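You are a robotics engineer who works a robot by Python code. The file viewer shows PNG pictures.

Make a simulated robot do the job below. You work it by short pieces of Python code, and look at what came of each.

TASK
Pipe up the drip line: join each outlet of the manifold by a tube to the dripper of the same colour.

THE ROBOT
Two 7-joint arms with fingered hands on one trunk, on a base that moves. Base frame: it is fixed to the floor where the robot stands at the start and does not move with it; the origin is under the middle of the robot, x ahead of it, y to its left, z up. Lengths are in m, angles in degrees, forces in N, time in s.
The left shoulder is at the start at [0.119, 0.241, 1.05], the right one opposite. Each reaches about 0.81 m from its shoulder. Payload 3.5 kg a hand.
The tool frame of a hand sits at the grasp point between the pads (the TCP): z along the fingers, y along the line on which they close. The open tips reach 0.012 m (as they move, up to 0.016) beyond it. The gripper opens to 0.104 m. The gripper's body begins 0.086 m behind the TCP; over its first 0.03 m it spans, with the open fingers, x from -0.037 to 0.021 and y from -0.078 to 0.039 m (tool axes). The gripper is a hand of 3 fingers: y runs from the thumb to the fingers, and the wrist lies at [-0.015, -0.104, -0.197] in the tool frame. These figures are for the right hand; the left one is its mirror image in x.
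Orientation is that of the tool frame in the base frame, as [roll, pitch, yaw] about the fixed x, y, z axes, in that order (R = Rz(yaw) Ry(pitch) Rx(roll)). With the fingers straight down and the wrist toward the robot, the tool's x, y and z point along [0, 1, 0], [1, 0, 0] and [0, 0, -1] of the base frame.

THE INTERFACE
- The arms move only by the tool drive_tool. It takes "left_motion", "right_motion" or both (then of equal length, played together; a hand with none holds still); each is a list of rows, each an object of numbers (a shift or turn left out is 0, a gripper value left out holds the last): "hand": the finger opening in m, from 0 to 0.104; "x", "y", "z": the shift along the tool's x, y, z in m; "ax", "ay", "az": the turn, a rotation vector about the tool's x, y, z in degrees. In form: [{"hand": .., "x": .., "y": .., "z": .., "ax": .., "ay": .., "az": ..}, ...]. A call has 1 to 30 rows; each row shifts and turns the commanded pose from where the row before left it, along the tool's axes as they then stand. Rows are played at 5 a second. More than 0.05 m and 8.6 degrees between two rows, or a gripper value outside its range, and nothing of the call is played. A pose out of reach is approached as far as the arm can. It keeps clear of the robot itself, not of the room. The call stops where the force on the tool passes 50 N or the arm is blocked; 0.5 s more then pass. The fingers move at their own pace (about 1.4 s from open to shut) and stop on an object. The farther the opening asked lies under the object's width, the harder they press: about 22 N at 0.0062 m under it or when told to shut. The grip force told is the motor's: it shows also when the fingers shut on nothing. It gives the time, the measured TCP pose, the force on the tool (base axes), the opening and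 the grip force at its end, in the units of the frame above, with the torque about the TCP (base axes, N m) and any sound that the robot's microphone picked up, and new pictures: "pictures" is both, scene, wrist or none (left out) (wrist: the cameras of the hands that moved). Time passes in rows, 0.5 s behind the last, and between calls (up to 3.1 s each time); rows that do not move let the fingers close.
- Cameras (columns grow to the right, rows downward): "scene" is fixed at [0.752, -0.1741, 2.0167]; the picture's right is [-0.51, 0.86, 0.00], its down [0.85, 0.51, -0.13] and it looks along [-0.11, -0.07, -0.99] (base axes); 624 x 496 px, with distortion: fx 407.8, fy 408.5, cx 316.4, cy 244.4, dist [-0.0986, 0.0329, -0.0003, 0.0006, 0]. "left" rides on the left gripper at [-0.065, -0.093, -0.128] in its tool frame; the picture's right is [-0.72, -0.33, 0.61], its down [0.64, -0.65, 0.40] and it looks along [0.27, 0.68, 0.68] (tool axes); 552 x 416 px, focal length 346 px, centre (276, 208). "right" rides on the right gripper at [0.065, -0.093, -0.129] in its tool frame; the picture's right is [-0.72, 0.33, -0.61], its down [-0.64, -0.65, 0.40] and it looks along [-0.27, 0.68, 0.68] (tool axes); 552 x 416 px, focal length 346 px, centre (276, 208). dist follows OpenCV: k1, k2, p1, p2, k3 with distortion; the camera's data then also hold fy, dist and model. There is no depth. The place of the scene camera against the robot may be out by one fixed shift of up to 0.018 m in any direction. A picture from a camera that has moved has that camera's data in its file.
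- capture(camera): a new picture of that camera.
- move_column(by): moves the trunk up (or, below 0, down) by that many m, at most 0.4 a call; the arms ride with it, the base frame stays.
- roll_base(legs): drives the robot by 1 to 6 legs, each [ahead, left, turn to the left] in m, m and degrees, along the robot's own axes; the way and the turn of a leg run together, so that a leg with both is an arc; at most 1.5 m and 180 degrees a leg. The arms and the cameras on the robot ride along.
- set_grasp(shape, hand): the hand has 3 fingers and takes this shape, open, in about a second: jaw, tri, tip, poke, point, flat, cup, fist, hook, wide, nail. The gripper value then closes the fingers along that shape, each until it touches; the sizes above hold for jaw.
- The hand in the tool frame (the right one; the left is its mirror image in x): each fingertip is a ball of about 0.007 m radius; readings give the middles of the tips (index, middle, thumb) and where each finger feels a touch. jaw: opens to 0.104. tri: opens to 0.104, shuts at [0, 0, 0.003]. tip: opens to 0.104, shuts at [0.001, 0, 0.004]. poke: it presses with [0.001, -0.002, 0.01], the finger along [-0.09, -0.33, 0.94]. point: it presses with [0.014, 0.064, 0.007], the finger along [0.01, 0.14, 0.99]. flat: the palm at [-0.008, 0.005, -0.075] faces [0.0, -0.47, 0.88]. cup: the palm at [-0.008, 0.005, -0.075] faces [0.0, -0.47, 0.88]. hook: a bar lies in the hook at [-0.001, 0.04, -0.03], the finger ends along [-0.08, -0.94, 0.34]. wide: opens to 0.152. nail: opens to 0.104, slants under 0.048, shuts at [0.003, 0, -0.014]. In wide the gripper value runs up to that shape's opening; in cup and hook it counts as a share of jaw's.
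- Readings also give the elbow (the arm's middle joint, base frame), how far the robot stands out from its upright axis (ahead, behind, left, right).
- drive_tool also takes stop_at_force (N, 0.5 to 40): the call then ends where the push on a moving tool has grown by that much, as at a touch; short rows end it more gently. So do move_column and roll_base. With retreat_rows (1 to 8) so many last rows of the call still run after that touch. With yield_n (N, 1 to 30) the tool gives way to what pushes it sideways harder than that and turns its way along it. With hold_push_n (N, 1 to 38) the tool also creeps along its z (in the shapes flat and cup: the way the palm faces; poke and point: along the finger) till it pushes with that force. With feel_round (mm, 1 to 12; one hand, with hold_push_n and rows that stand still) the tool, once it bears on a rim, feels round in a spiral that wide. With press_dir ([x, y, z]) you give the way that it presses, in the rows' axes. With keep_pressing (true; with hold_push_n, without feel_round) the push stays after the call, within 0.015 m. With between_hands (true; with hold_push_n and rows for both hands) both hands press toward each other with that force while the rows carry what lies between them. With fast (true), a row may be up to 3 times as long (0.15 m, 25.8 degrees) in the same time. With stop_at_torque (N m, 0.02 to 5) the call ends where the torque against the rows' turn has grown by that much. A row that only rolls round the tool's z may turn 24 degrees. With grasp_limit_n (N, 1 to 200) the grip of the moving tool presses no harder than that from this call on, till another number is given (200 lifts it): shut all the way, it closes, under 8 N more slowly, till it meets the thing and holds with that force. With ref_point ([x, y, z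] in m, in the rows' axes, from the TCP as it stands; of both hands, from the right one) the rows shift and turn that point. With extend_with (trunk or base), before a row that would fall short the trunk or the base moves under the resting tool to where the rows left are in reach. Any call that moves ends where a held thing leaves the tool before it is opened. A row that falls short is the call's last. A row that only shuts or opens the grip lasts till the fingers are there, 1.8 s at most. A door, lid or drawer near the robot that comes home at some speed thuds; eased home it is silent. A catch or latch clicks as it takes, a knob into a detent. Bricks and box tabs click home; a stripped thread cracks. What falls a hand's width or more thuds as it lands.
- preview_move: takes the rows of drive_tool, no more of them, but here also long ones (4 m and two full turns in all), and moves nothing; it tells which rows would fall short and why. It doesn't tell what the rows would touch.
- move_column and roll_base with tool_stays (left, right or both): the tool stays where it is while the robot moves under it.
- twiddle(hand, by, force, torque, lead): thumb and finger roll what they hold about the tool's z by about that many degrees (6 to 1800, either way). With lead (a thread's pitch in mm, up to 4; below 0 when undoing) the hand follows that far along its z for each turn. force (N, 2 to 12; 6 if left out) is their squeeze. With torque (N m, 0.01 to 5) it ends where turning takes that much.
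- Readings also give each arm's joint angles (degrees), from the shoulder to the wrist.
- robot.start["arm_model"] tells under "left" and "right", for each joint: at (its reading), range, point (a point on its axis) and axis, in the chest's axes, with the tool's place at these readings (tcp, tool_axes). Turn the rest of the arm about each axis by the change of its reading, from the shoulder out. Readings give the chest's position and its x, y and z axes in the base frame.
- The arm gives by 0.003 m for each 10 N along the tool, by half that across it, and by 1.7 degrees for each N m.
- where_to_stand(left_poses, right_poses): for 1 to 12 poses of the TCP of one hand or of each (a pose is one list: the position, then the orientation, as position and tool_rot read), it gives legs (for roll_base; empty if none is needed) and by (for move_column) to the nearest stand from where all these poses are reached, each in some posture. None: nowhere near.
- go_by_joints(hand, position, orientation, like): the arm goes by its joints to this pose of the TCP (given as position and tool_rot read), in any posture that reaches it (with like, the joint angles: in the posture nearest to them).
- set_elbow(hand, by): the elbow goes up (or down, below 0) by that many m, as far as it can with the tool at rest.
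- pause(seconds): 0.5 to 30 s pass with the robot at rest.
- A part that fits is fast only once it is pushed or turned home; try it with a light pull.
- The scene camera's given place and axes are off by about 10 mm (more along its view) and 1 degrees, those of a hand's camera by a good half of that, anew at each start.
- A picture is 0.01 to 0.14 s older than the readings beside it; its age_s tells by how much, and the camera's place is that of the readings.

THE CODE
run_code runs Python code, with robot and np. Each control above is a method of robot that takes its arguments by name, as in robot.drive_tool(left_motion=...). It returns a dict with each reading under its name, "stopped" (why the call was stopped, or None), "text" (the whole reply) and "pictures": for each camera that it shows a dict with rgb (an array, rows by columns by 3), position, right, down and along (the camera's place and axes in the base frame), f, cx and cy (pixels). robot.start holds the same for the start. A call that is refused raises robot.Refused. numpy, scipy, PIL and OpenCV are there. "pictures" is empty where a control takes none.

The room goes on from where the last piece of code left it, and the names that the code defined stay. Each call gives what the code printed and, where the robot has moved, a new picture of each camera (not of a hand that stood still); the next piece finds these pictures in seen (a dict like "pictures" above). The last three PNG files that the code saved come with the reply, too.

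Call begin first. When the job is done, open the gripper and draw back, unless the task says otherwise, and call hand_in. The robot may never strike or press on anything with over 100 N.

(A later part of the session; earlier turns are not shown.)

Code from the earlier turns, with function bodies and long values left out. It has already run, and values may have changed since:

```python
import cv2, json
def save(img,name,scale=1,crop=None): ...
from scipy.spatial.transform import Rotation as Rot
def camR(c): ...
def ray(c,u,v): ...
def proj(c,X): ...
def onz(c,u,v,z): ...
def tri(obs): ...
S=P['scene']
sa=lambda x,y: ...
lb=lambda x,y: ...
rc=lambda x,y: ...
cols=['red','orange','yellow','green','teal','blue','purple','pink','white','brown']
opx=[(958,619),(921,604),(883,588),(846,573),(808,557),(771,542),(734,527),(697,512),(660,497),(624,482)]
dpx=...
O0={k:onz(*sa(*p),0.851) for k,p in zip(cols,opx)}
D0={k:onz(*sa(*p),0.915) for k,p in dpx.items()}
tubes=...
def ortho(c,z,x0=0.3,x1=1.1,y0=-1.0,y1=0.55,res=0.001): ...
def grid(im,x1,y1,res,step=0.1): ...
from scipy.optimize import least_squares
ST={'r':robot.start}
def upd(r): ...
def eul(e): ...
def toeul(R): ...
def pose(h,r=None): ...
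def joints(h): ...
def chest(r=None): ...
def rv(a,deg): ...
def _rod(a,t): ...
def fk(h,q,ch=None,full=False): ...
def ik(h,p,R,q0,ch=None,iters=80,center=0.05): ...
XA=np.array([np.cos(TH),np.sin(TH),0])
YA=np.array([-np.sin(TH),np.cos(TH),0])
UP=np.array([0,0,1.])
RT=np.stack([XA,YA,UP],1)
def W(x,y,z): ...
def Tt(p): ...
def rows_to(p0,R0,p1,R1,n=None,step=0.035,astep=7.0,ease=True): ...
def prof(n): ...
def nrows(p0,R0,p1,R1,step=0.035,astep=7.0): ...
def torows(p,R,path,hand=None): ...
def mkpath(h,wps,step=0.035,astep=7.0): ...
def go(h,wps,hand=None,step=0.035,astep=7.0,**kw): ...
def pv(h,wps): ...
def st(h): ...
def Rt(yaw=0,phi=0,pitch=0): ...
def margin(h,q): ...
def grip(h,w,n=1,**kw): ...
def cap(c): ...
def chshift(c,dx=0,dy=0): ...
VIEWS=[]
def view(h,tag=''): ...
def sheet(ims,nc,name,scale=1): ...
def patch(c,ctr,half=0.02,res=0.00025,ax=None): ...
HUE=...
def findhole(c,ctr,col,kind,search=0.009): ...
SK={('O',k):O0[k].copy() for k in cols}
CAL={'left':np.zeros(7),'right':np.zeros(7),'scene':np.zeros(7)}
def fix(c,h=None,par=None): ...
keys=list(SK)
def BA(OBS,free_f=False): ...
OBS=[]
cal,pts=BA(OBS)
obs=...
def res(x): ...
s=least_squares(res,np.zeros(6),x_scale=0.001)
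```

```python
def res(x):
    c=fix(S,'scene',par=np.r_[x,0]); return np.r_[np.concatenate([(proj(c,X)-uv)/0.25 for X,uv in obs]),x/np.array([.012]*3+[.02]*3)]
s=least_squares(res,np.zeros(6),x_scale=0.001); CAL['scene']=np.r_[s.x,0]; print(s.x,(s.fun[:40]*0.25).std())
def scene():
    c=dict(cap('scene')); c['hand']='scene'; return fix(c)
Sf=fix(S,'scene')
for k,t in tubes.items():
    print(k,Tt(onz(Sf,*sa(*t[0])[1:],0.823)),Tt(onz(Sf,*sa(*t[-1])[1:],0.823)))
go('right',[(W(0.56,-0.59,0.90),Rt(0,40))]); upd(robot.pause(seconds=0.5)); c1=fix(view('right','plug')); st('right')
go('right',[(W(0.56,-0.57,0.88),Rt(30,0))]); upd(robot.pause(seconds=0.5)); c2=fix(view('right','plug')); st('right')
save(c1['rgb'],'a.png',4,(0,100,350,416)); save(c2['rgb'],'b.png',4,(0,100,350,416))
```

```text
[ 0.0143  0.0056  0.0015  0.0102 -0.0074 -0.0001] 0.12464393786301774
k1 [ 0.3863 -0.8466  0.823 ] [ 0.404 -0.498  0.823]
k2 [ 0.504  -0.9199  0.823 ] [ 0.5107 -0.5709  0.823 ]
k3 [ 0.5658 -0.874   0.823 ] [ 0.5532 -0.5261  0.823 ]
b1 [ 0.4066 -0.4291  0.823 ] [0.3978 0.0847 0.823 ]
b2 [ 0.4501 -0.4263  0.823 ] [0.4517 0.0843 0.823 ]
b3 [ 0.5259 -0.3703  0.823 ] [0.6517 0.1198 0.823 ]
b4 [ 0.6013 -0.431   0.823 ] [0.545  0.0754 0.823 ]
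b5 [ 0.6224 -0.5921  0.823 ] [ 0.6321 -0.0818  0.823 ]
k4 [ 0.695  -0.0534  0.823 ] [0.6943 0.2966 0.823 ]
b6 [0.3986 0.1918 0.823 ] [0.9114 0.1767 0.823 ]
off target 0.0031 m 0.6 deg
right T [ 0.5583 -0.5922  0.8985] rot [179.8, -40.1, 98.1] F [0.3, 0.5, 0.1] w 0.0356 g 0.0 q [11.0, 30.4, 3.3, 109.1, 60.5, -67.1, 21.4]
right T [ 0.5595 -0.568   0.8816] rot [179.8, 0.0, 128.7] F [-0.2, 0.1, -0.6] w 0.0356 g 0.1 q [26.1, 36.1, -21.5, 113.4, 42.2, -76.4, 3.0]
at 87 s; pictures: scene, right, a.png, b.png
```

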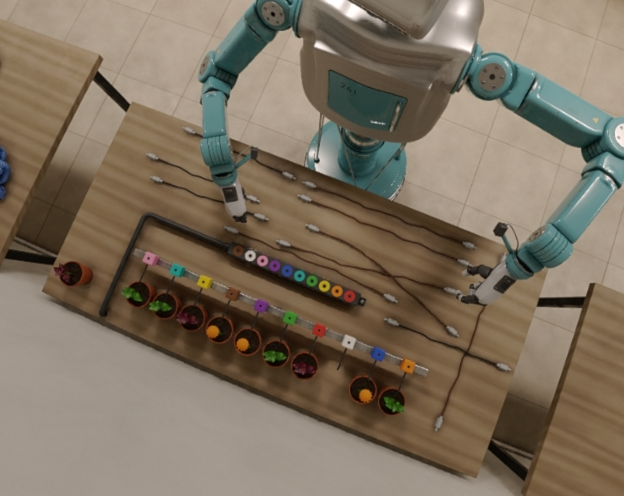

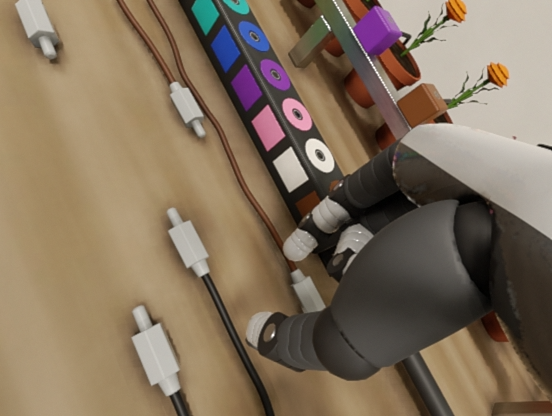

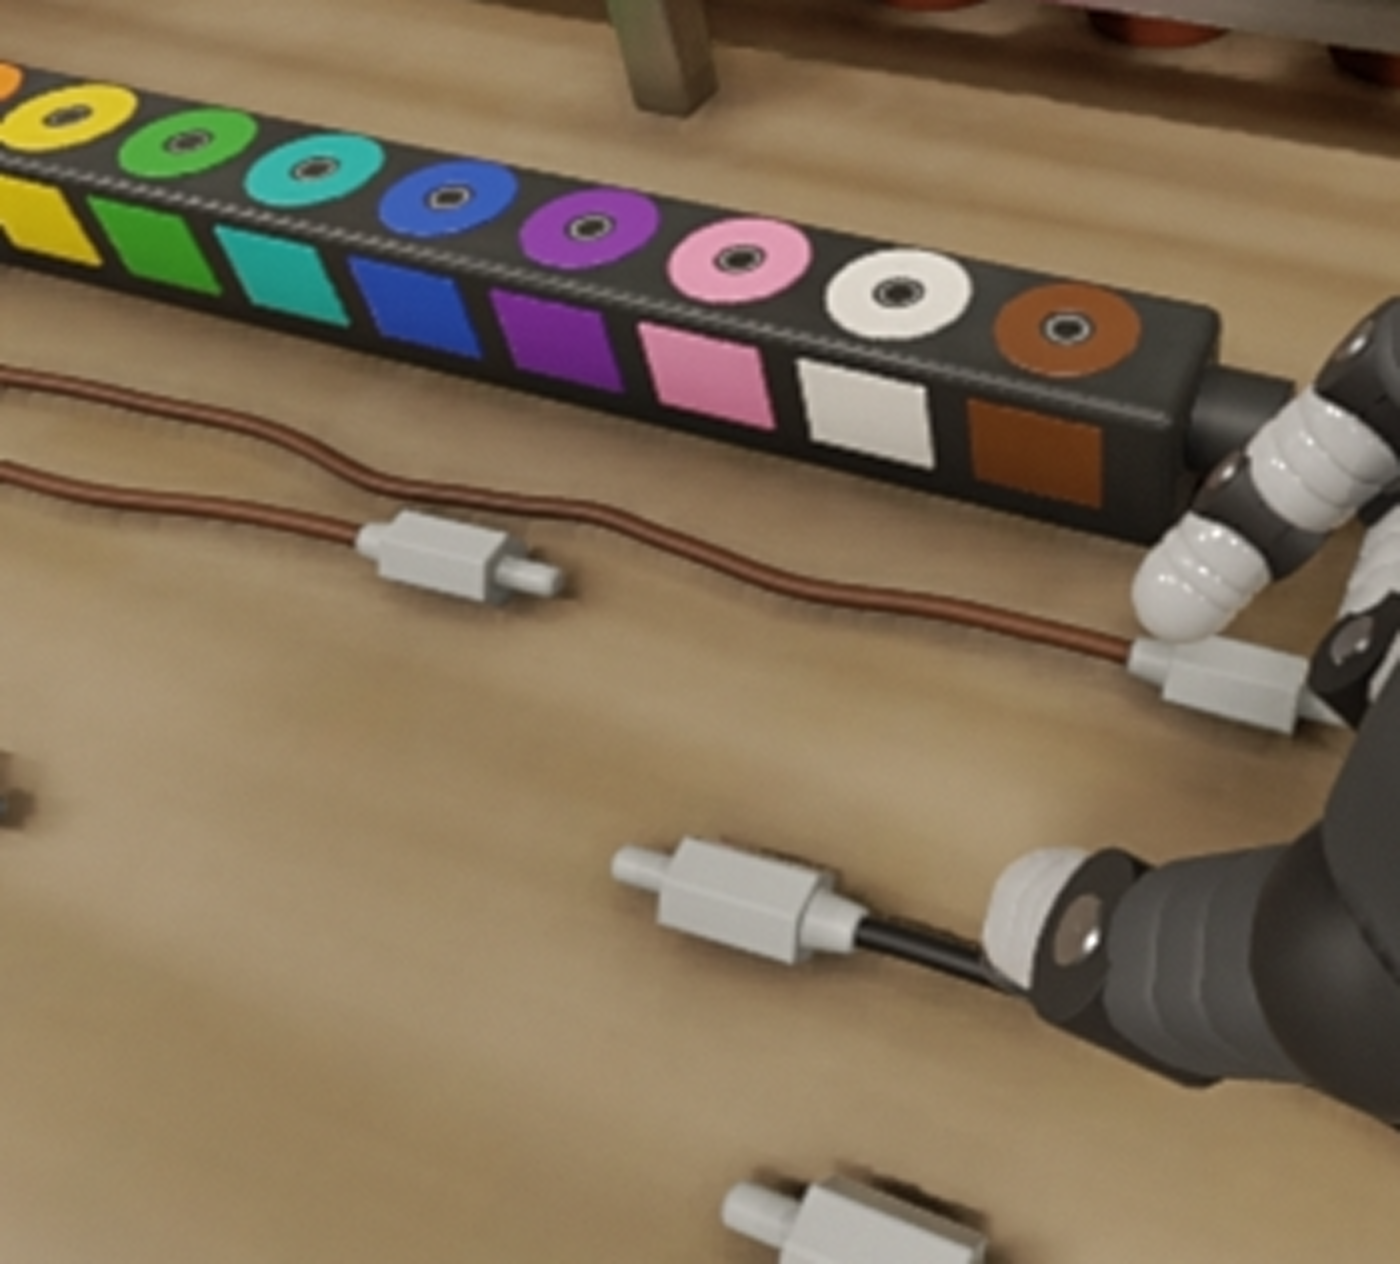

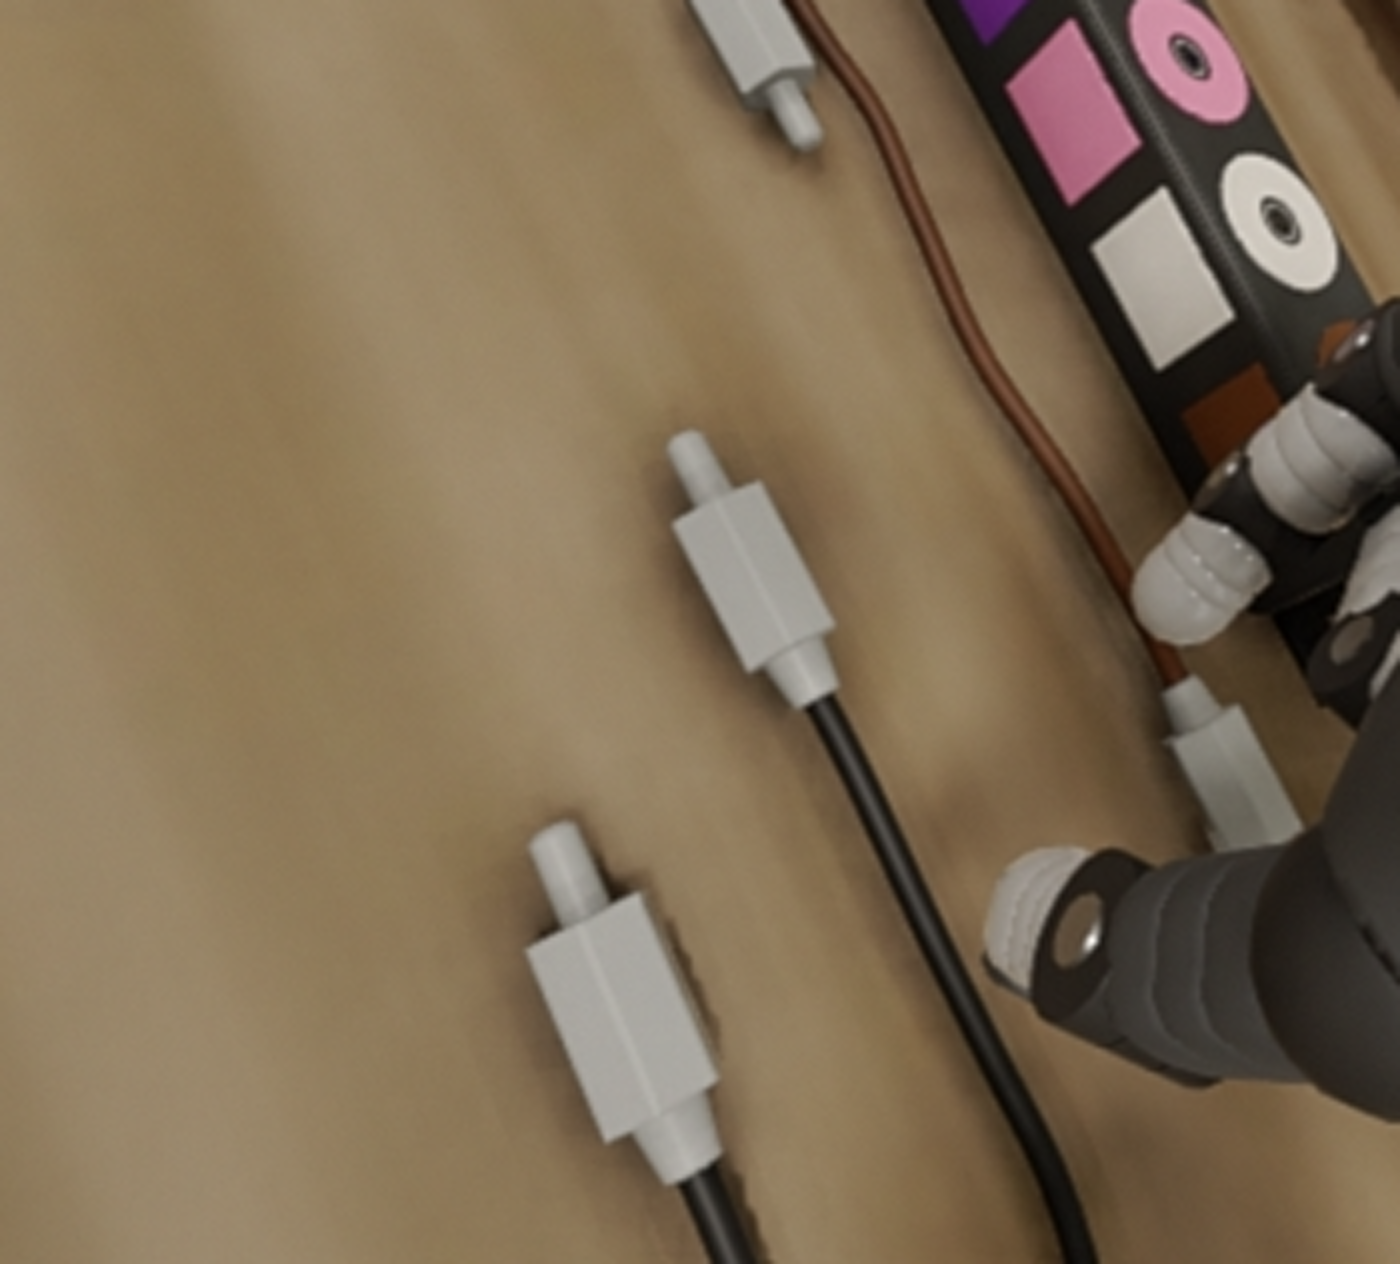

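```python
z4=lambda c,x,y:(c,(x+.5)/4-.5,(y+.5)/4-.5+100)
for n,a,b in [('tip',(616,865),(684,434)),('rear',(862,928),(818,699)),('f ridge',(657,922),(674,524)),('f topnear',(667,884),(713,497)),('f topfar',(686,838),(760,482)),('r ridge',(797,962),(750,670)),('r topnear',(802,915),(790,643)),('r topfar',(824,874),(835,626))]:
    X,e=tri([z4(c1,*a),z4(c2,*b)]); print(n,Tt(X),e)
X,e=tri([z4(c1,560,579),z4(c2,808,142)]); print('b4 tip',Tt(X),e)
print(np.linalg.norm(c2['position']-W(0.55,-0.53,0.823)))
```

```text
tip [ 0.551  -0.5047  0.833 ] [0.002, 0.002]
rear [ 0.5553 -0.5471  0.8289] [0.0013, 0.0013]
f ridge [ 0.5446 -0.5163  0.8316] [0.0015, 0.0015]
f topnear [ 0.5502 -0.5152  0.8342] [0.0019, 0.0019]
f topfar [ 0.5565 -0.5157  0.8376] [0.0015, 0.0015]
r ridge [ 0.5473 -0.5394  0.8283] [0.0017, 0.0017]
r topnear [ 0.5524 -0.5384  0.8331] [0.0014, 0.0014]
r topfar [ 0.5594 -0.539   0.8345] [0.0015, 0.0015]
b4 tip [ 0.6032 -0.456   0.8281] [0.0012, 0.0012]
0.21388287801875677
at 87 s; pictures: none, as the robot has not moved
```

```python
def chk(c,search=0.006,pr=True):
    out=[]
    for (kind,k),X in SK.items():
        r=findhole(c,X,k,kind,search)
        if r and r[1]>0.45:
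            out.append(((kind,k),r[0]))
            if pr: print(kind,k,round(r[1],2),(Tt(r[2]-X)*1000).round(1),(r[0]-proj(c,X)).round(1))
    return out
chk(c1);print();chk(c2)
for c in VIEWS[-4:]:
    p,R=c['pose']; print(c['hand'],R.T@(c['position']-p),R.T@c['along'],c['age_s'])
```

```text
O yellow 0.45 [-1.8 -3.3  0. ] [1.  1.4]
O green 0.52 [-1.9 -3.2  0. ] [1.  1.5]
O teal 0.61 [-2.  -2.9  0. ] [1.  1.6]
O blue 0.62 [-2.  -2.9  0. ] [1.2 1.7]
O purple 0.66 [-1.9 -2.7  0. ] [1.3 1.7]
O pink 0.52 [-1.9 -2.6  0. ] [1.5 1.8]
O white 0.7 [-1.9 -2.3  0. ] [1.5 1.8]
O brown 0.51 [-1.8 -2.1  0. ] [1.7 1.8]
D teal 0.6 [-3.7 -1.2  0. ] [1.6 1.8]

O blue 0.66 [ 2.7 -0.3  0. ] [2.5 0.7]
O purple 0.68 [ 2.6 -0.4  0. ] [2.3 0.6]
O pink 0.49 [ 2.8 -0.6  0. ] [2.4 0.5]
O white 0.73 [ 2.7 -0.7  0. ] [2.4 0.3]
left [-0.0672 -0.0908 -0.1268] [0.2692 0.6846 0.6774] 0.043
left [-0.065  -0.0915 -0.1278] [0.2666 0.6843 0.6787] 0.044
right [ 0.0648 -0.0926 -0.1289] [-0.2655  0.6826  0.6809] 0.048
right [ 0.0629 -0.0912 -0.1289] [-0.267   0.6832  0.6797] 0.032
at 87 s; pictures: none, as the robot has not moved
```

```python
for c in VIEWS:
    p,R=c['pose']; print(c['hand'],(R.T@(c['position']-p)*1000).round(1),np.degrees(Rot.from_matrix(R.T@camR(c)).as_rotvec()).round(2))
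r=robot.capture(camera='right'); print([k for k in r]); print(r['text'])
for i in range(3):
    r=upd(robot.pause(seconds=1.0)); st('right'); c=fix(view('right')); print(Tt(c['position']),c['along'],r['chest position'],r['robot x, y, heading']); chk(c)
```

```text
right [  64.7  -91.7 -128.1] [-38.76  48.14 134.42]
right [  65.1  -93.6 -128.2] [-38.78  47.92 134.26]
right [  65.4  -92.  -128.3] [-38.8   47.91 134.29]
right [  64.4  -92.5 -127.3] [-38.8   48.14 134.36]
right [  65.3  -92.1 -128. ] [-38.61  48.01 134.39]
right [  64.8  -92.9 -128.4] [-38.94  48.03 134.55]
right [  66.1  -92.2 -129.1] [-38.81  47.88 134.55]
right [  66.   -92.3 -128.8] [-38.8   48.15 134.42]
right [  63.9  -92.3 -127.4] [-38.81  47.96 134.5 ]
left [ -64.9  -92.3 -129.4] [ -38.67  -47.87 -134.31]
left [ -66.5  -91.5 -128. ] [ -39.03  -47.99 -134.28]
left [ -66.3  -92.6 -126.9] [ -38.96  -48.   -134.29]
left [ -65.1  -90.6 -128.1] [ -38.74  -47.86 -134.45]
left [ -65.8  -91.6 -127.9] [ -38.86  -47.9  -134.54]
left [ -64.2  -92.1 -129.2] [ -39.01  -47.92 -134.39]
left [ -67.2  -90.8 -126.8] [ -38.95  -47.97 -134.31]
left [ -65.   -91.5 -127.8] [ -38.72  -47.99 -134.33]
right [  64.8  -92.6 -128.9] [-38.56  47.85 134.41]
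right [  62.9  -91.2 -128.9] [-38.71  47.87 134.35]
['stopped', 'text', 'taken', 'pictures']
taken
right T [ 0.5594 -0.568   0.8816] rot [179.9, -0.1, 128.9] F [0.5, 0.1, -0.3] w 0.0356 g 0.1 q [26.0, 36.1, -21.5, 113.4, 42.2, -76.3, 3.0]
[ 0.4458 -0.5569  1.0079] [ 0.6988  0.2315 -0.6768] [0.1695, -0.3312, 1.2174] [0.1259, -0.3331, 8.5]
O blue 0.65 [ 2.8 -0.3  0. ] [2.5 0.7]
O purple 0.67 [ 2.6 -0.4  0. ] [2.4 0.6]
O pink 0.52 [ 2.8 -0.6  0. ] [2.5 0.5]
O white 0.66 [ 2.9 -0.7  0. ] [2.5 0.3]
right T [ 0.5594 -0.568   0.8816] rot [179.9, -0.1, 128.9] F [0.6, 0.8, 0.5] w 0.0356 g 0.0 q [26.0, 36.1, -21.5, 113.4, 42.2, -76.3, 3.0]
[ 0.4458 -0.5569  1.0079] [ 0.6989  0.2315 -0.6768] [0.1695, -0.3312, 1.2174] [0.1259, -0.3331, 8.5]
O blue 0.66 [ 2.7 -0.3  0. ] [2.5 0.7]
O purple 0.67 [ 2.6 -0.4  0. ] [2.4 0.6]
O pink 0.51 [ 2.8 -0.6  0. ] [2.5 0.5]
O white 0.69 [ 2.9 -0.7  0. ] [2.4 0.3]
right T [ 0.5594 -0.568   0.8816] rot [179.9, -0.1, 128.9] F [0.5, -0.4, -0.6] w 0.0356 g 0.0 q [26.0, 36.1, -21.5, 113.4, 42.2, -76.4, 3.0]
[ 0.4458 -0.5569  1.0079] [ 0.6988  0.2315 -0.6768] [0.1695, -0.3312, 1.2174] [0.1259, -0.3331, 8.5]
O blue 0.65 [ 2.7 -0.3  0. ] [2.5 0.7]
O purple 0.67 [ 2.6 -0.4  0. ] [2.4 0.6]
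O pink 0.51 [ 2.8 -0.6  0. ] [2.4 0.5]
O white 0.68 [ 2.9 -0.7  0. ] [2.5 0.3]
at 90 s; pictures: scene
```

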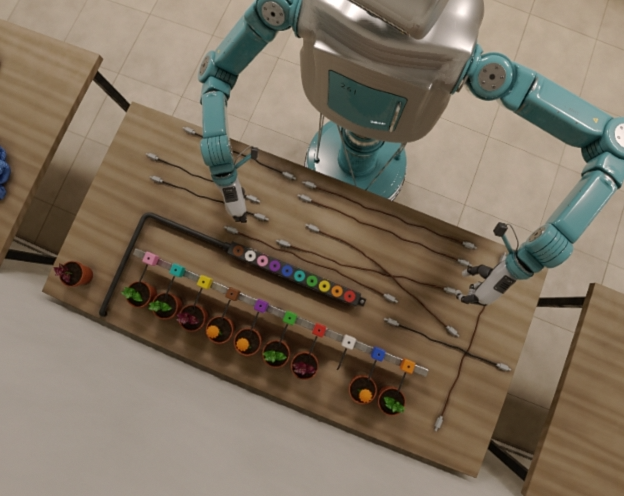

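```python
MOUNT={}
def mounts():
    ts=[];rs=[]
    M=np.diag([-1,1,1.]); Mc=np.diag([-1,1,1.])
    for c in VIEWS[:19]:
        p,R=c['pose']; t=R.T@(c['position']-p); Q=R.T@camR(c)
        if c['hand']=='left': t=M@t; Q=M@Q@Mc
        ts.append(t); rs.append(Q)
    t=np.mean(ts,0); Q=Rot.from_matrix(rs).mean().as_matrix()
    MOUNT['right']=(t,Q); MOUNT['left']=(M@t,M@Q@Mc)
mounts(); print(MOUNT['right'])
WB=[0.5]
def blend(c,w):
    p,R=c['pose']; t,Q=MOUNT[c['hand']]; p2=p+R@t; R2=R@Q; R1=Rot.from_matrix(camR(c)).as_matrix()
    d=dict(c); d['position']=(1-w)*np.array(c['position'])+w*p2
    Rn=R1@Rot.from_rotvec(w*Rot.from_matrix(R1.T@R2).as_rotvec()).as_matrix(); d['right'],d['down'],d['along']=Rn.T
    return d
fix0=fix
def fix(c,h=None,par=None):
    if 'pose' in c and not c.get('fixed'): c=blend(c,WB[0])
    d=fix0(c,h,par); d['fixed']=True; return d
del VIEWS[19:]
OBS=[]
for i,c in enumerate(VIEWS):
    for k,uv in chk(fix(c),0.005,False): OBS.append((i,k,uv))
def BA(OBS,free_f=False):
    vs=sorted(set(o[0] for o in OBS))
    def unpack(x):
        cal={'left':x[:7],'right':x[7:14]}
        pts={}
        for n,kind in enumerate('OD'):
            a=x[14+5*n:19+5*n]; order=cols if kind=='O' else list(dpx)[::-1]
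            for i,k in enumerate(order): pts[(kind,k)]=W(a[0]+a[3]*(i-4.5),a[1]-a[4]*(i-4.5),a[2])
        dv={v:x[24+6*i:30+6*i] for i,v in enumerate(vs)}
        return cal,pts,dv
    bl={v:blend(VIEWS[v],WB[0]) for v in vs}
    by={v:[o for o in OBS if o[0]==v] for v in vs}
    def res(x):
        cal,pts,dv=unpack(x); out=[]
        for v in vs:
            c=fix0(bl[v],par=cal[VIEWS[v]['hand']]+np.r_[dv[v],0])
            out+=list(((proj(c,np.array([pts[o[1]] for o in by[v]])).reshape(-1,2)-np.array([o[2] for o in by[v]]))/0.2).ravel())
        for h in cal: out+=list(cal[h]/np.array([.006]*3+[.015]*3+[0.01 if free_f else 1e-5]))
        for v in vs: out+=list(dv[v]/np.array([.0005]*3+[.0017]*3))
        return np.array(out)
    x0=np.r_[CAL['left'],CAL['right'],.6728,-.368,.8617,0,.038,.788,-.3677,.9263,0,.084,np.zeros(6*len(vs))]
    s=least_squares(res,x0,loss='soft_l1',f_scale=3,x_scale=0.001)
    cal,pts,dv=unpack(s.x); rr=res(s.x)[:2*len(OBS)]*0.2
    sd=np.sqrt(np.diag(np.linalg.inv(s.jac.T@s.jac)))
    print('cost',s.cost,'rms px',rr.std(),'max',np.abs(rr).max(),len(OBS),'dv',np.std([dv[v] for v in vs],0)); print(s.x[14:24],sd[14:24]); print(cal,sd[:14])
    return cal,pts
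for w in (0,0.5,1.0):
    WB[0]=w; cal,pts=BA(OBS)
```

```text
(array([ 0.0652, -0.092 , -0.1282]), array([[-0.7197, -0.6405, -0.268 ],
       [ 0.326 , -0.6526,  0.684 ],
       [-0.613 ,  0.4049,  0.6785]]))
cost 45.420031249076814 rms px 0.08699067855500042 max 0.6701191910971147 122 dv [0.0004 0.0004 0.0004 0.001  0.0011 0.0006]
[ 0.6734 -0.3679  0.8607  0.0001  0.038   0.7884 -0.3675  0.9254  0.0002  0.0839] [0.0005 0.0003 0.0006 0.     0.     0.0005 0.0003 0.0006 0.0001 0.0001]
{'left': array([ 0.0007,  0.0017, -0.0029,  0.0013, -0.0014,  0.0074,  0.    ]), 'right': array([-0.0054, -0.0008,  0.001 ,  0.0111, -0.0053,  0.0011,  0.    ])} [0.0006 0.0005 0.0008 0.0014 0.0015 0.001  0.     0.0005 0.0004 0.0007 0.0012 0.0011 0.0009 0.    ]
cost 34.41780993085744 rms px 0.0835324709373016 max 0.619943490012929 122 dv [0.0002 0.0003 0.0003 0.0009 0.0007 0.0006]
[ 0.6733 -0.3678  0.8606  0.0001  0.038   0.7883 -0.3675  0.9253  0.0002  0.084 ] [0.0005 0.0003 0.0005 0.     0.     0.0005 0.0003 0.0006 0.0001 0.0001]
{'left': array([ 0.0009,  0.0017, -0.0026,  0.0018, -0.0016,  0.0082,  0.    ]), 'right': array([-0.0055, -0.0006,  0.0008,  0.0103, -0.0052,  0.0019,  0.    ])} [0.0006 0.0004 0.0008 0.0014 0.0014 0.001  0.     0.0005 0.0004 0.0007 0.0012 0.0011 0.0009 0.    ]
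cost 43.60922239073214 rms px 0.08651681545398526 max 0.5696777941753908 122 dv [0.0002 0.0004 0.0004 0.001  0.0009 0.0011]
[ 0.6732 -0.3677  0.8603  0.      0.038   0.7883 -0.3676  0.925   0.0001  0.084 ] [0.0005 0.0003 0.0006 0.     0.     0.0005 0.0003 0.0006 0.0001 0.0001]
{'left': array([ 0.0011,  0.0017, -0.0022,  0.0024, -0.0017,  0.0089,  0.    ]), 'right': array([-0.0057, -0.0005,  0.0006,  0.0096, -0.0051,  0.0027,  0.    ])} [0.0006 0.0004 0.0008 0.0014 0.0015 0.001  0.     0.0005 0.0004 0.0007 0.0012 0.0011 0.0009 0.    ]
at 90 s; pictures: none, as the robot has not moved
```

```python
WB[0]=0.5; cal,pts=BA(OBS); CAL.update(cal); SK.update(pts)
obs=[(SK[('O',k)],np.array(sa(*p)[1:])) for k,p in zip(cols,opx)]+[(SK[('D',k)],np.array(sa(*p)[1:])) for k,p in dpx.items()]
def res(x):
    c=fix0(S,'scene',par=np.r_[x,0]); return np.r_[np.concatenate([(proj(c,X)-uv)/0.25 for X,uv in obs]),x/np.array([.012]*3+[.02]*3)]
s=least_squares(res,np.zeros(6),x_scale=0.001); CAL['scene']=np.r_[s.x,0]; print(s.x)
USED=set()
def refine(c):
    ob=[o for o in chk(c,0.004,False) if o[0] not in USED]
    if not ob: return c
    X=np.array([SK[o[0]] for o in ob]); uv=np.array([o[1] for o in ob])
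    f=lambda x: np.r_[((proj(fix0(c,par=np.r_[x,0]),X).reshape(-1,2)-uv)/0.3).ravel(),x/np.array([.0005]*3+[.0015]*3)]
    s=least_squares(f,np.zeros(6),x_scale=0.001,loss='soft_l1',f_scale=2); d=fix0(c,par=np.r_[s.x,0]); d['nref']=len(ob); d['dref']=s.x; return d
c1=refine(fix(VIEWS[17])); c2=refine(fix(VIEWS[18])); print(c1['dref'],c2['dref'])
for n,a,b in [('tip',(616,865),(684,434)),('rear',(862,928),(818,699)),('f ridge',(657,922),(674,524)),('f topnear',(667,884),(713,497)),('f topfar',(686,838),(760,482)),('r ridge',(797,962),(750,670)),('r topnear',(802,915),(790,643)),('r topfar',(824,874),(835,626))]:
    X,e=tri([z4(c1,*a),z4(c2,*b)]); print(n,Tt(X),e)
X,e=tri([z4(c1,560,579),z4(c2,808,142)]); print('b4 tip',Tt(X),e)
```

```text
cost 34.41780993085744 rms px 0.0835324709373016 max 0.619943490012929 122 dv [0.0002 0.0003 0.0003 0.0009 0.0007 0.0006]
[ 0.6733 -0.3678  0.8606  0.0001  0.038   0.7883 -0.3675  0.9253  0.0002  0.084 ] [0.0005 0.0003 0.0005 0.     0.     0.0005 0.0003 0.0006 0.0001 0.0001]
{'left': array([ 0.0009,  0.0017, -0.0026,  0.0018, -0.0016,  0.0082,  0.    ]), 'right': array([-0.0055, -0.0006,  0.0008,  0.0103, -0.0052,  0.0019,  0.    ])} [0.0006 0.0004 0.0008 0.0014 0.0014 0.001  0.     0.0005 0.0004 0.0007 0.0012 0.0011 0.0009 0.    ]
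[ 0.0147  0.0054  0.0037  0.0094 -0.0078 -0.0002]
[-0.0005 -0.0006  0.0002  0.0012 -0.001  -0.0003] [-0.0004  0.0001  0.     -0.0003 -0.0009 -0.0003]
tip [ 0.5527 -0.5017  0.8287] [0.0007, 0.0007]
rear [ 0.5565 -0.545   0.8255] [0.0001, 0.0001]
f ridge [ 0.546  -0.5137  0.8278] [0.0001, 0.0001]
f topnear [ 0.5517 -0.5125  0.8302] [0.0005, 0.0005]
f topfar [ 0.5582 -0.513   0.8336] [0.0001, 0.0001]
r ridge [ 0.5485 -0.5372  0.8248] [0.0003, 0.0003]
r topnear [ 0.5537 -0.5362  0.8296] [0.0, 0.0]
r topfar [ 0.5608 -0.5367  0.831 ] [0.0001, 0.0001]
b4 tip [ 0.6068 -0.4514  0.8226] [0.0001, 0.0001]
at 90 s; pictures: none, as the robot has not moved
```

```python
from scipy.spatial import ConvexHull
PD=dict(rh=0.008,Lb=0.024,rn=0.003,Ln=0.012,rc0=0.005,rc1=0.004,Lc=0.008)
def parts(pd=None):
    pd=pd or PD
    def ring(r,x,n,ph=0):
        t=np.arange(n)*2*np.pi/n+ph; return np.stack([np.full(n,x),r*np.cos(t),r*np.sin(t)],1)
    h=pd['Lb']/2
    return [np.vstack([ring(pd['rh'],h,6),ring(pd['rh'],-h,6)]),
            np.vstack([ring(pd['rn'],h,12),ring(pd['rn'],h+pd['Ln']-0.001,12),ring(pd['rn']*0.7,h+pd['Ln'],12)]),
            np.vstack([ring(pd['rc0'],-h,12),ring(pd['rc1'],-h-pd['Lc'],12)])]
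def hulls(c,ctr,Rp,pd=None):
    out=[]
    for Pp in parts(pd):
        uv=proj(c,ctr+Pp@Rp.T); out.append((uv,ConvexHull(uv)))
    return out
def sdf(c,ctr,Rp,px,pd=None):
    d=None
    for uv,H in hulls(c,ctr,Rp,pd):
        e=H.equations; di=(px@e[:,:2].T+e[:,2]).max(1); d=di if d is None else np.minimum(d,di)
    return d
def plugness(c):
    f=c['rgb'].astype(np.float32)
    ch=(f[...,0]-f[...,2])/(f[...,0]+f[...,2]+1); sat=(f.max(2)-f.min(2))/(f.max(2)+f.min(2)+1)
    return np.clip((0.175-sat)/0.13,0,1)*np.clip((f.mean(2)-55)/50,0,1)
def roi(c,ctr,Rp,m=7,mask=None):
    uv=np.vstack([h[0] for h in hulls(c,ctr,Rp)]); H,Wd=c['rgb'].shape[:2]
    x0,y0=np.maximum(np.floor(uv.min(0)-m),0).astype(int); x1,y1=np.minimum(np.ceil(uv.max(0)+m),[Wd-1,H-1]).astype(int)
    yy,xx=np.mgrid[y0:y1+1,x0:x1+1]; px=np.stack([xx.ravel(),yy.ravel()],1).astype(float)
    if len(px)==0: return px,np.zeros(0)
    k=sdf(c,ctr,Rp,px)<m
    if mask is not None: k&=~mask[yy.ravel(),xx.ravel()]
    return px[k],plugness(c)[yy.ravel()[k],xx.ravel()[k]]
def Rplug(yaw,pitch=0,roll=0):
    return RT@rv(UP,yaw)@rv([0,1,0],-pitch)@rv([1,0,0],roll)
def soft(d,s): return 1/(1+np.exp(np.clip(d/s,-30,30)))
def overlay(c,ctr,Rp,scale=6,m=25,extra=None):
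    hs=hulls(c,ctr,Rp); uv=np.vstack([h[0] for h in hs]); cc=(uv.min(0)+uv.max(0))/2; hw=55
    M=np.array([[scale,0,-(cc[0]-hw)*scale],[0,scale,-(cc[1]-hw)*scale]],float)
    im=cv2.warpAffine(c['rgb'],M,(2*hw*scale,2*hw*scale),flags=cv2.INTER_CUBIC)
    for uv,H in hs:
        cv2.polylines(im,[np.round((uv[H.vertices]@M[:,:2].T+M[:,2])*16).astype(np.int32)],True,(255,0,0),1,cv2.LINE_AA,4)
    if extra is not None:
        for X in extra:
            q=M[:,:2]@proj(c,X)+M[:,2]; cv2.drawMarker(im,(int(q[0]),int(q[1])),(0,255,0),cv2.MARKER_CROSS,12,1)
    return im
nm=list(PD)
inits=[(np.array([0.554,-0.525,0.826,95,0,0]),[c1,c2]),(np.array([0.6045,-0.428,0.823,-85,0,0]),[c1,c2])]
x=np.r_[inits[0][0],inits[1][0],[PD[k] for k in nm]]
for sgm,m in ((2,12),(1,7),(0.5,5)):
    data=[[ (c,)+roi(c,W(*x[6*i:6*i+3]),Rplug(*x[6*i+3:6*i+6]),m) for c in inits[i][1]] for i in range(2)]
    def f(x):
        pd=dict(zip(nm,x[12:])) if sgm<1 else PD; o=[]
        for i in range(2):
            for c,px,pl in data[i]: o.append(soft(sdf(c,W(*x[6*i:6*i+3]),Rplug(*x[6*i+3:6*i+6]),px,pd),sgm)-pl)
        return np.concatenate(o+[x[[5,11]]/10,(x[12:]-[PD[k] for k in nm])/0.01])
    s=least_squares(f,x,x_scale=np.r_[[.001]*3+[2]*3,[.001]*3+[2]*3,[.001]*7]); x=s.x; print(x,s.cost)
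PD.update(dict(zip(nm,x[12:])))
sheet([overlay(c,W(*x[6*i:6*i+3]),Rplug(*x[6*i+3:6*i+6])) for i in range(2) for c in (c1,c2)],2,'a.png')
```

```text
[  0.5544  -0.5246   0.8273  87.5637  -8.2379   1.1662   0.602   -0.4296   0.8274 -92.602    6.3344   8.0365   0.008    0.024    0.003    0.012    0.005
   0.004    0.008 ] 181.5909304734892
[  0.5544  -0.5247   0.8273  89.3794  -4.8964   1.4815   0.6017  -0.4301   0.8277 -91.0271   4.3552   8.0354   0.008    0.024    0.003    0.012    0.005
   0.004    0.008 ] 85.93339156817832
[  0.5538  -0.525    0.8283  89.2451  -5.0949   1.733    0.6011  -0.4305   0.8285 -89.5745   2.5509   8.0656   0.0079   0.0228   0.0029   0.0129   0.0048
   0.0034   0.0085] 37.466677526619904
at 90 s; pictures: a.png
```

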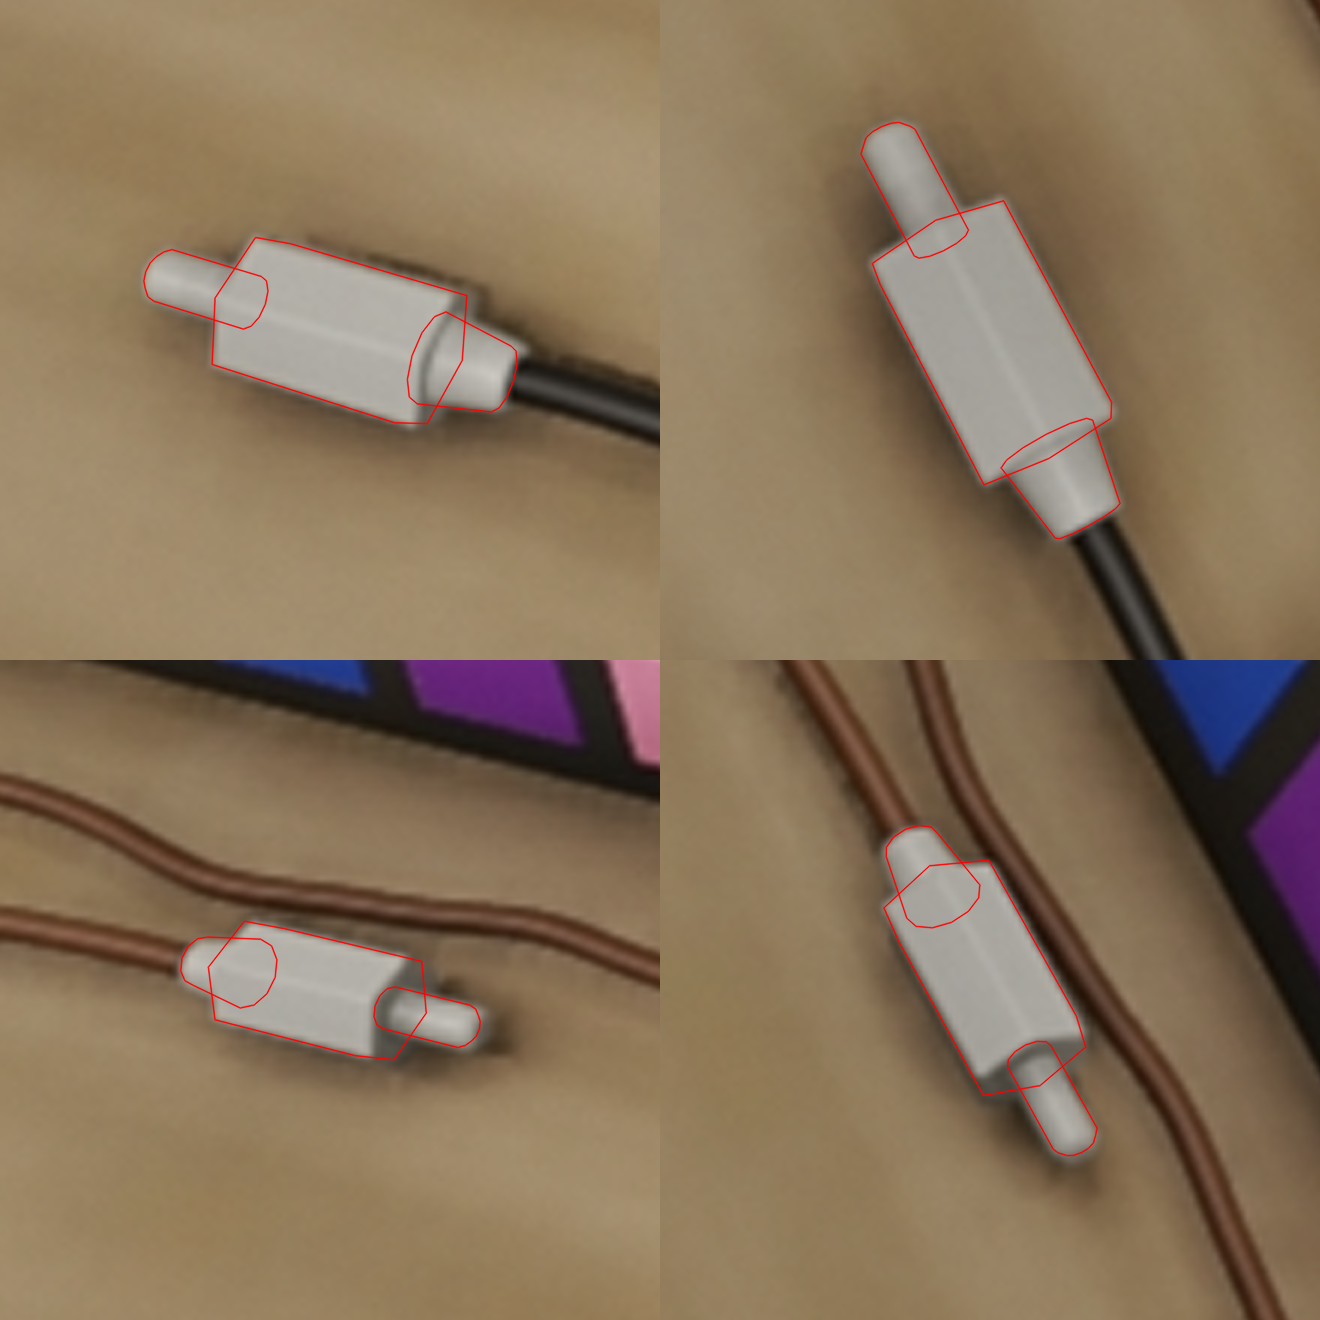

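```python
PD.update(rh=0.0081,Lb=0.024,rn=0.003,Ln=0.012,rc0=0.005,rc1=0.0035,Lc=0.008)
def plugness(c):
    if '_pl' not in c:
        f=c['rgb'].astype(np.float32); sat=(f.max(2)-f.min(2))/(f.max(2)+f.min(2)+1)
        c['_pl']=np.clip((0.185-sat)/0.12,0,1)*np.clip((f.mean(2)-55)/35,0,1)
    return c['_pl']
ZP=[0.827]
def fit_table(cams,x0,y0,yaw0,zs=0.0003,masks=None,z0=None,ps=0.5):
    z0=z0 or ZP[0]
    x=np.array([x0,y0,z0,yaw0,0,0.]); masks=masks or [None]*len(cams)
    for sgm,m in ((3,18),(1.5,10),(0.5,5)):
        data=[(c,)+roi(c,W(*x[:3]),Rplug(*x[3:]),m,mk) for c,mk in zip(cams,masks)]
        def f(x):
            o=[soft(sdf(c,W(*x[:3]),Rplug(*x[3:]),px),sgm)-pl for c,px,pl in data if len(px)]
            return np.concatenate(o+[[(x[2]-z0)/zs,x[4]/ps,x[5]/5]])
        s=least_squares(f,x,x_scale=[.001]*3+[2]*3); x=s.x
    return x,s.cost/max(1,sum(len(d[1]) for d in data))
print(fit_table([c1,c2],0.554,-0.525,90,zs=0.01,ps=0.01)); print(fit_table([c1,c2],0.601,-0.43,-90,zs=0.01,ps=0.01))
print(fit_table([c1],0.554,-0.525,90),fit_table([c2],0.554,-0.525,90))
TIP=np.array([0,0,0.0035])
def graspR(h,n,a=45,var=2):
    n=np.array(n,float); n[2]=0; n/=np.linalg.norm(n); a=np.radians(a)
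    z=np.sin(a)*n-np.cos(a)*UP; x=np.cos(a)*n+np.sin(a)*UP
    if (h=='left')!=(var==1): x=-x
    return np.stack([x,np.cross(z,x),z],1)
x,_=fit_table([c1,c2],0.554,-0.525,90)
ctr=W(*x[:3]); Rp=Rplug(*x[3:]); n=Rp[:,0]; R=graspR('right',n); g=ctr-0.002*n-R@TIP
go('right',[(g+0.04*UP,R)],hand=0.03); go('right',[(g+0.012*UP,R)]); st('right')
cA=refine(fix(view('right'))); 
r=go('right',[(pose('right')[0]-0.018*UP,None)],step=0.002,stop_at_force=2.5); st('right'); print(Tt(pose('right')[0]+pose('right')[1]@TIP)); print(r['text'])
cB=refine(fix(view('right')))
sheet([overlay(cA,ctr,Rp),overlay(cB,ctr,Rp)],2,'a.png')
```

```text
(array([ 0.5543, -0.5249,  0.8274, 92.0195, -0.0001,  1.415 ]), np.float64(0.003848764937990296))
(array([  0.6017,  -0.4303,   0.8277, -87.7154,   0.0001,   7.4276]), np.float64(0.007806725170750782))
(array([ 0.5544, -0.5247,  0.8269, 92.0163, -0.1765,  2.0934]), np.float64(0.0042280922658855516)) (array([ 0.5546, -0.5249,  0.827 , 91.8693, -0.1382, -1.0468]), np.float64(0.0030130241945684564))
right T [ 0.5552 -0.5293  0.8415] rot [179.6, -45.1, 100.8] F [0.2, -0.1, -0.5] w 0.0284 g 0.1 q [9.0, 23.2, -3.4, 102.1, 59.9, -58.0, 14.6]
STOPPED: stopped in row 8 (right hand): the force on the tool changed by as much as was asked; the commanded pose now lies on the row's line, as far along as the tool got
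off target 0.0083 m 0.2 deg
right T [ 0.554  -0.53    0.8317] rot [179.5, -44.9, 100.9] F [0.6, 0.1, 1.0] w 0.0289 g 0.1 q [8.8, 22.8, -3.8, 100.6, 60.2, -56.9, 13.2]
[ 0.5539 -0.5276  0.8292]
t: 94.2
left_position: [0.5398, 0.1115, 1.0483]
left_tool_rot: [180.0, 20.2, 98.6]
left_wrist_force: [-0.3, 0.3, -0.5]
left_wrist_torque: [0.01, -0.01, 0.02]
left_gripper_width: 0.0341
left_grasp_force: 0.2
left_shape: tip
left_fingertips: [[0.0007, 0.0244, 0.0035], [0.0084, -0.0042, -0.047], [0.0003, -0.0256, 0.0028]]
left_joint angles: [64.4, 88.1, -54.2, 110.0, 92.7, -52.1, 27.7]
left_elbow: [0.1481, 0.2114, 1.2093]
right_position: [0.6266, -0.4418, 0.8317]
right_tool_rot: [179.5, -44.9, 100.9]
right_wrist_force: [0.6, 0.1, 1.0]
right_wrist_torque: [0.03, 0.0, -0.04]
right_gripper_width: 0.0289
right_grasp_force: 0.1
right_shape: tip
right_fingertips: [[-0.0007, 0.0219, 0.0039], [-0.0096, -0.004, -0.0471], [0.0011, -0.0238, 0.0033]]
right_touch: [-, -, [-0.0049, -0.0248, 0.0126]]
right_joint angles: [8.8, 22.8, -3.8, 100.6, 60.2, -56.9, 13.2]
right_elbow: [0.2818, -0.6732, 0.9367]
right joints allow a turn about the tool's z of: [190.0, -110.0]
trunk travel left (down, up): [-0.311, 0.443]
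robot x, y, heading: [0.1259, -0.3331, 8.5]
stands out: [0.526, 0.24, 0.602, 0.418]
chest position: [0.1694, -0.3312, 1.2174]
chest axes: [[0.9822, 0.1457, -0.1189], [-0.1467, 0.9892, 0.0], [0.1176, 0.0174, 0.9929]]
stopped in row 8 (right hand): the force on the tool changed by as much as was asked; the commanded pose now lies on the row's line, as far along as the tool got
at 94 s; pictures: scene, right, a.png
```

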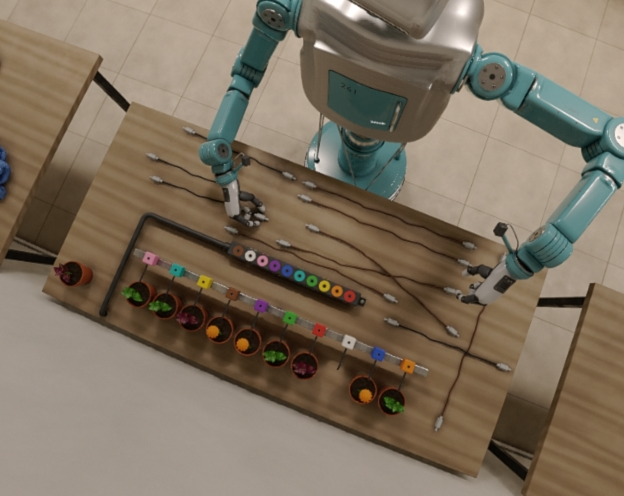

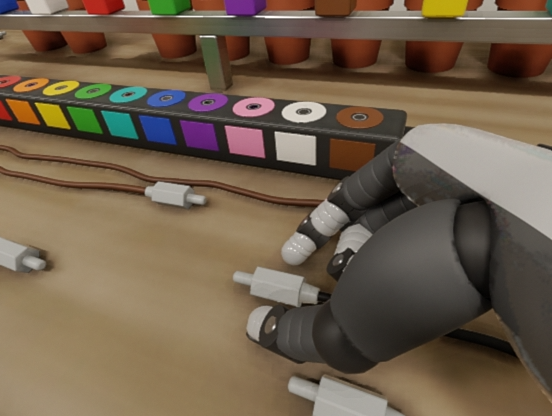

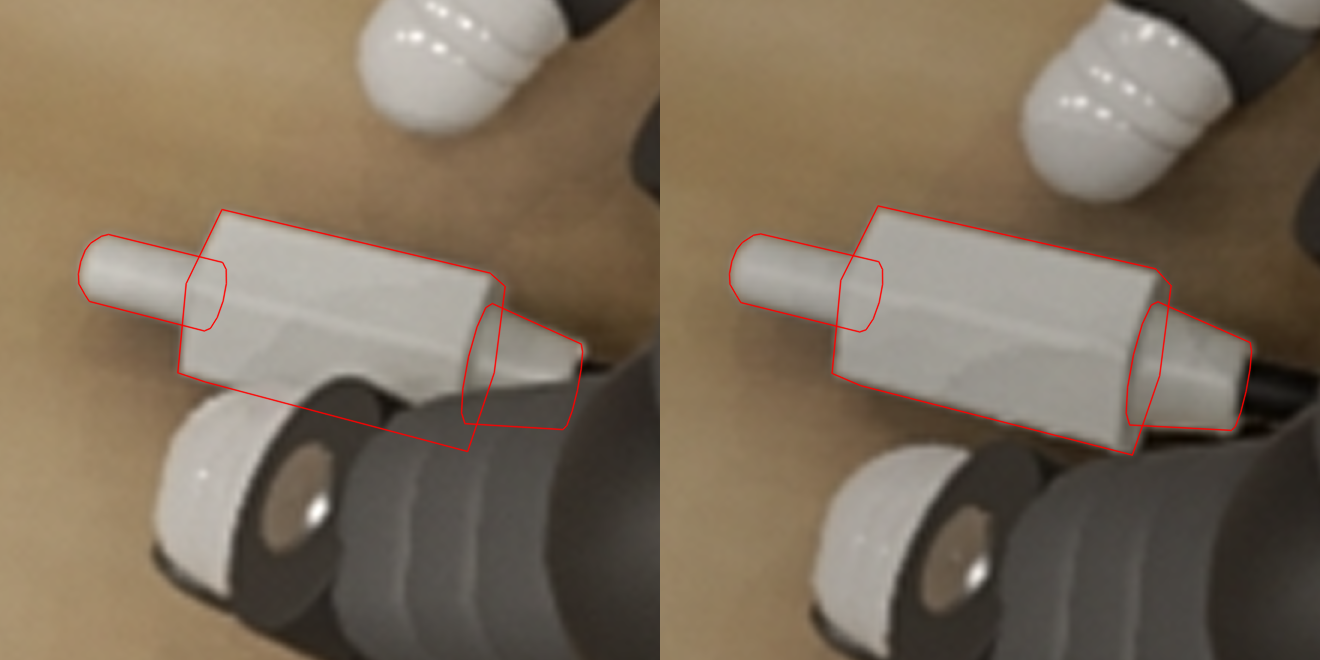

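```python
def fing(h):
    r=ST['r']; print(' tips',r[h+'_fingertips'][0],r[h+'_fingertips'][2],'touch',r.get(h+'_touch'),'w',r[h+'_gripper_width'],'g',r[h+'_grasp_force'],'F',r[h+'_wrist_force'])
r=grip('right',0.0,3); fing('right'); st('right')
cA=refine(fix(view('right')))
p0,R0g=pose('right')
go('right',[(p0+0.03*UP,None)],step=0.008); fing('right'); st('right')
cB=refine(fix(view('right')))
p1,R1=pose('right')
sheet([overlay(cA,ctr,Rp),overlay(cB,p1+R1@R0g.T@(ctr-p0),R1@R0g.T@Rp)],2,'a.png')
```

```text
tips [0.001, 0.0083, 0.0035] [0.0026, -0.0065, 0.0007] touch [[-0.001, 0.0061, 0.0048], None, [-0.0004, -0.0044, 0.0041]] w 0.0077 g 21.9 F [-1.1, 0.5, 9.9]
right T [ 0.5543 -0.5292  0.8362] rot [179.2, -45.2, 100.9] F [-1.1, 0.5, 9.9] w 0.0077 g 21.9 q [8.9, 22.9, -3.6, 101.0, 60.4, -57.0, 13.3]
 tips [0.0014, 0.0068, 0.0029] [0.0007, -0.006, 0.0004] touch [[-0.0033, 0.0055, 0.008], None, [-0.0027, -0.0054, 0.008]] w 0.0067 g 9.9 F [0.6, 0.0, 0.9]
right T [ 0.5546 -0.53    0.8637] rot [179.7, -45.1, 100.8] F [0.6, 0.0, 0.9] w 0.0067 g 9.9 q [9.7, 24.2, -3.0, 105.6, 59.0, -60.4, 18.5]
at 97 s; pictures: scene, right, a.png
```

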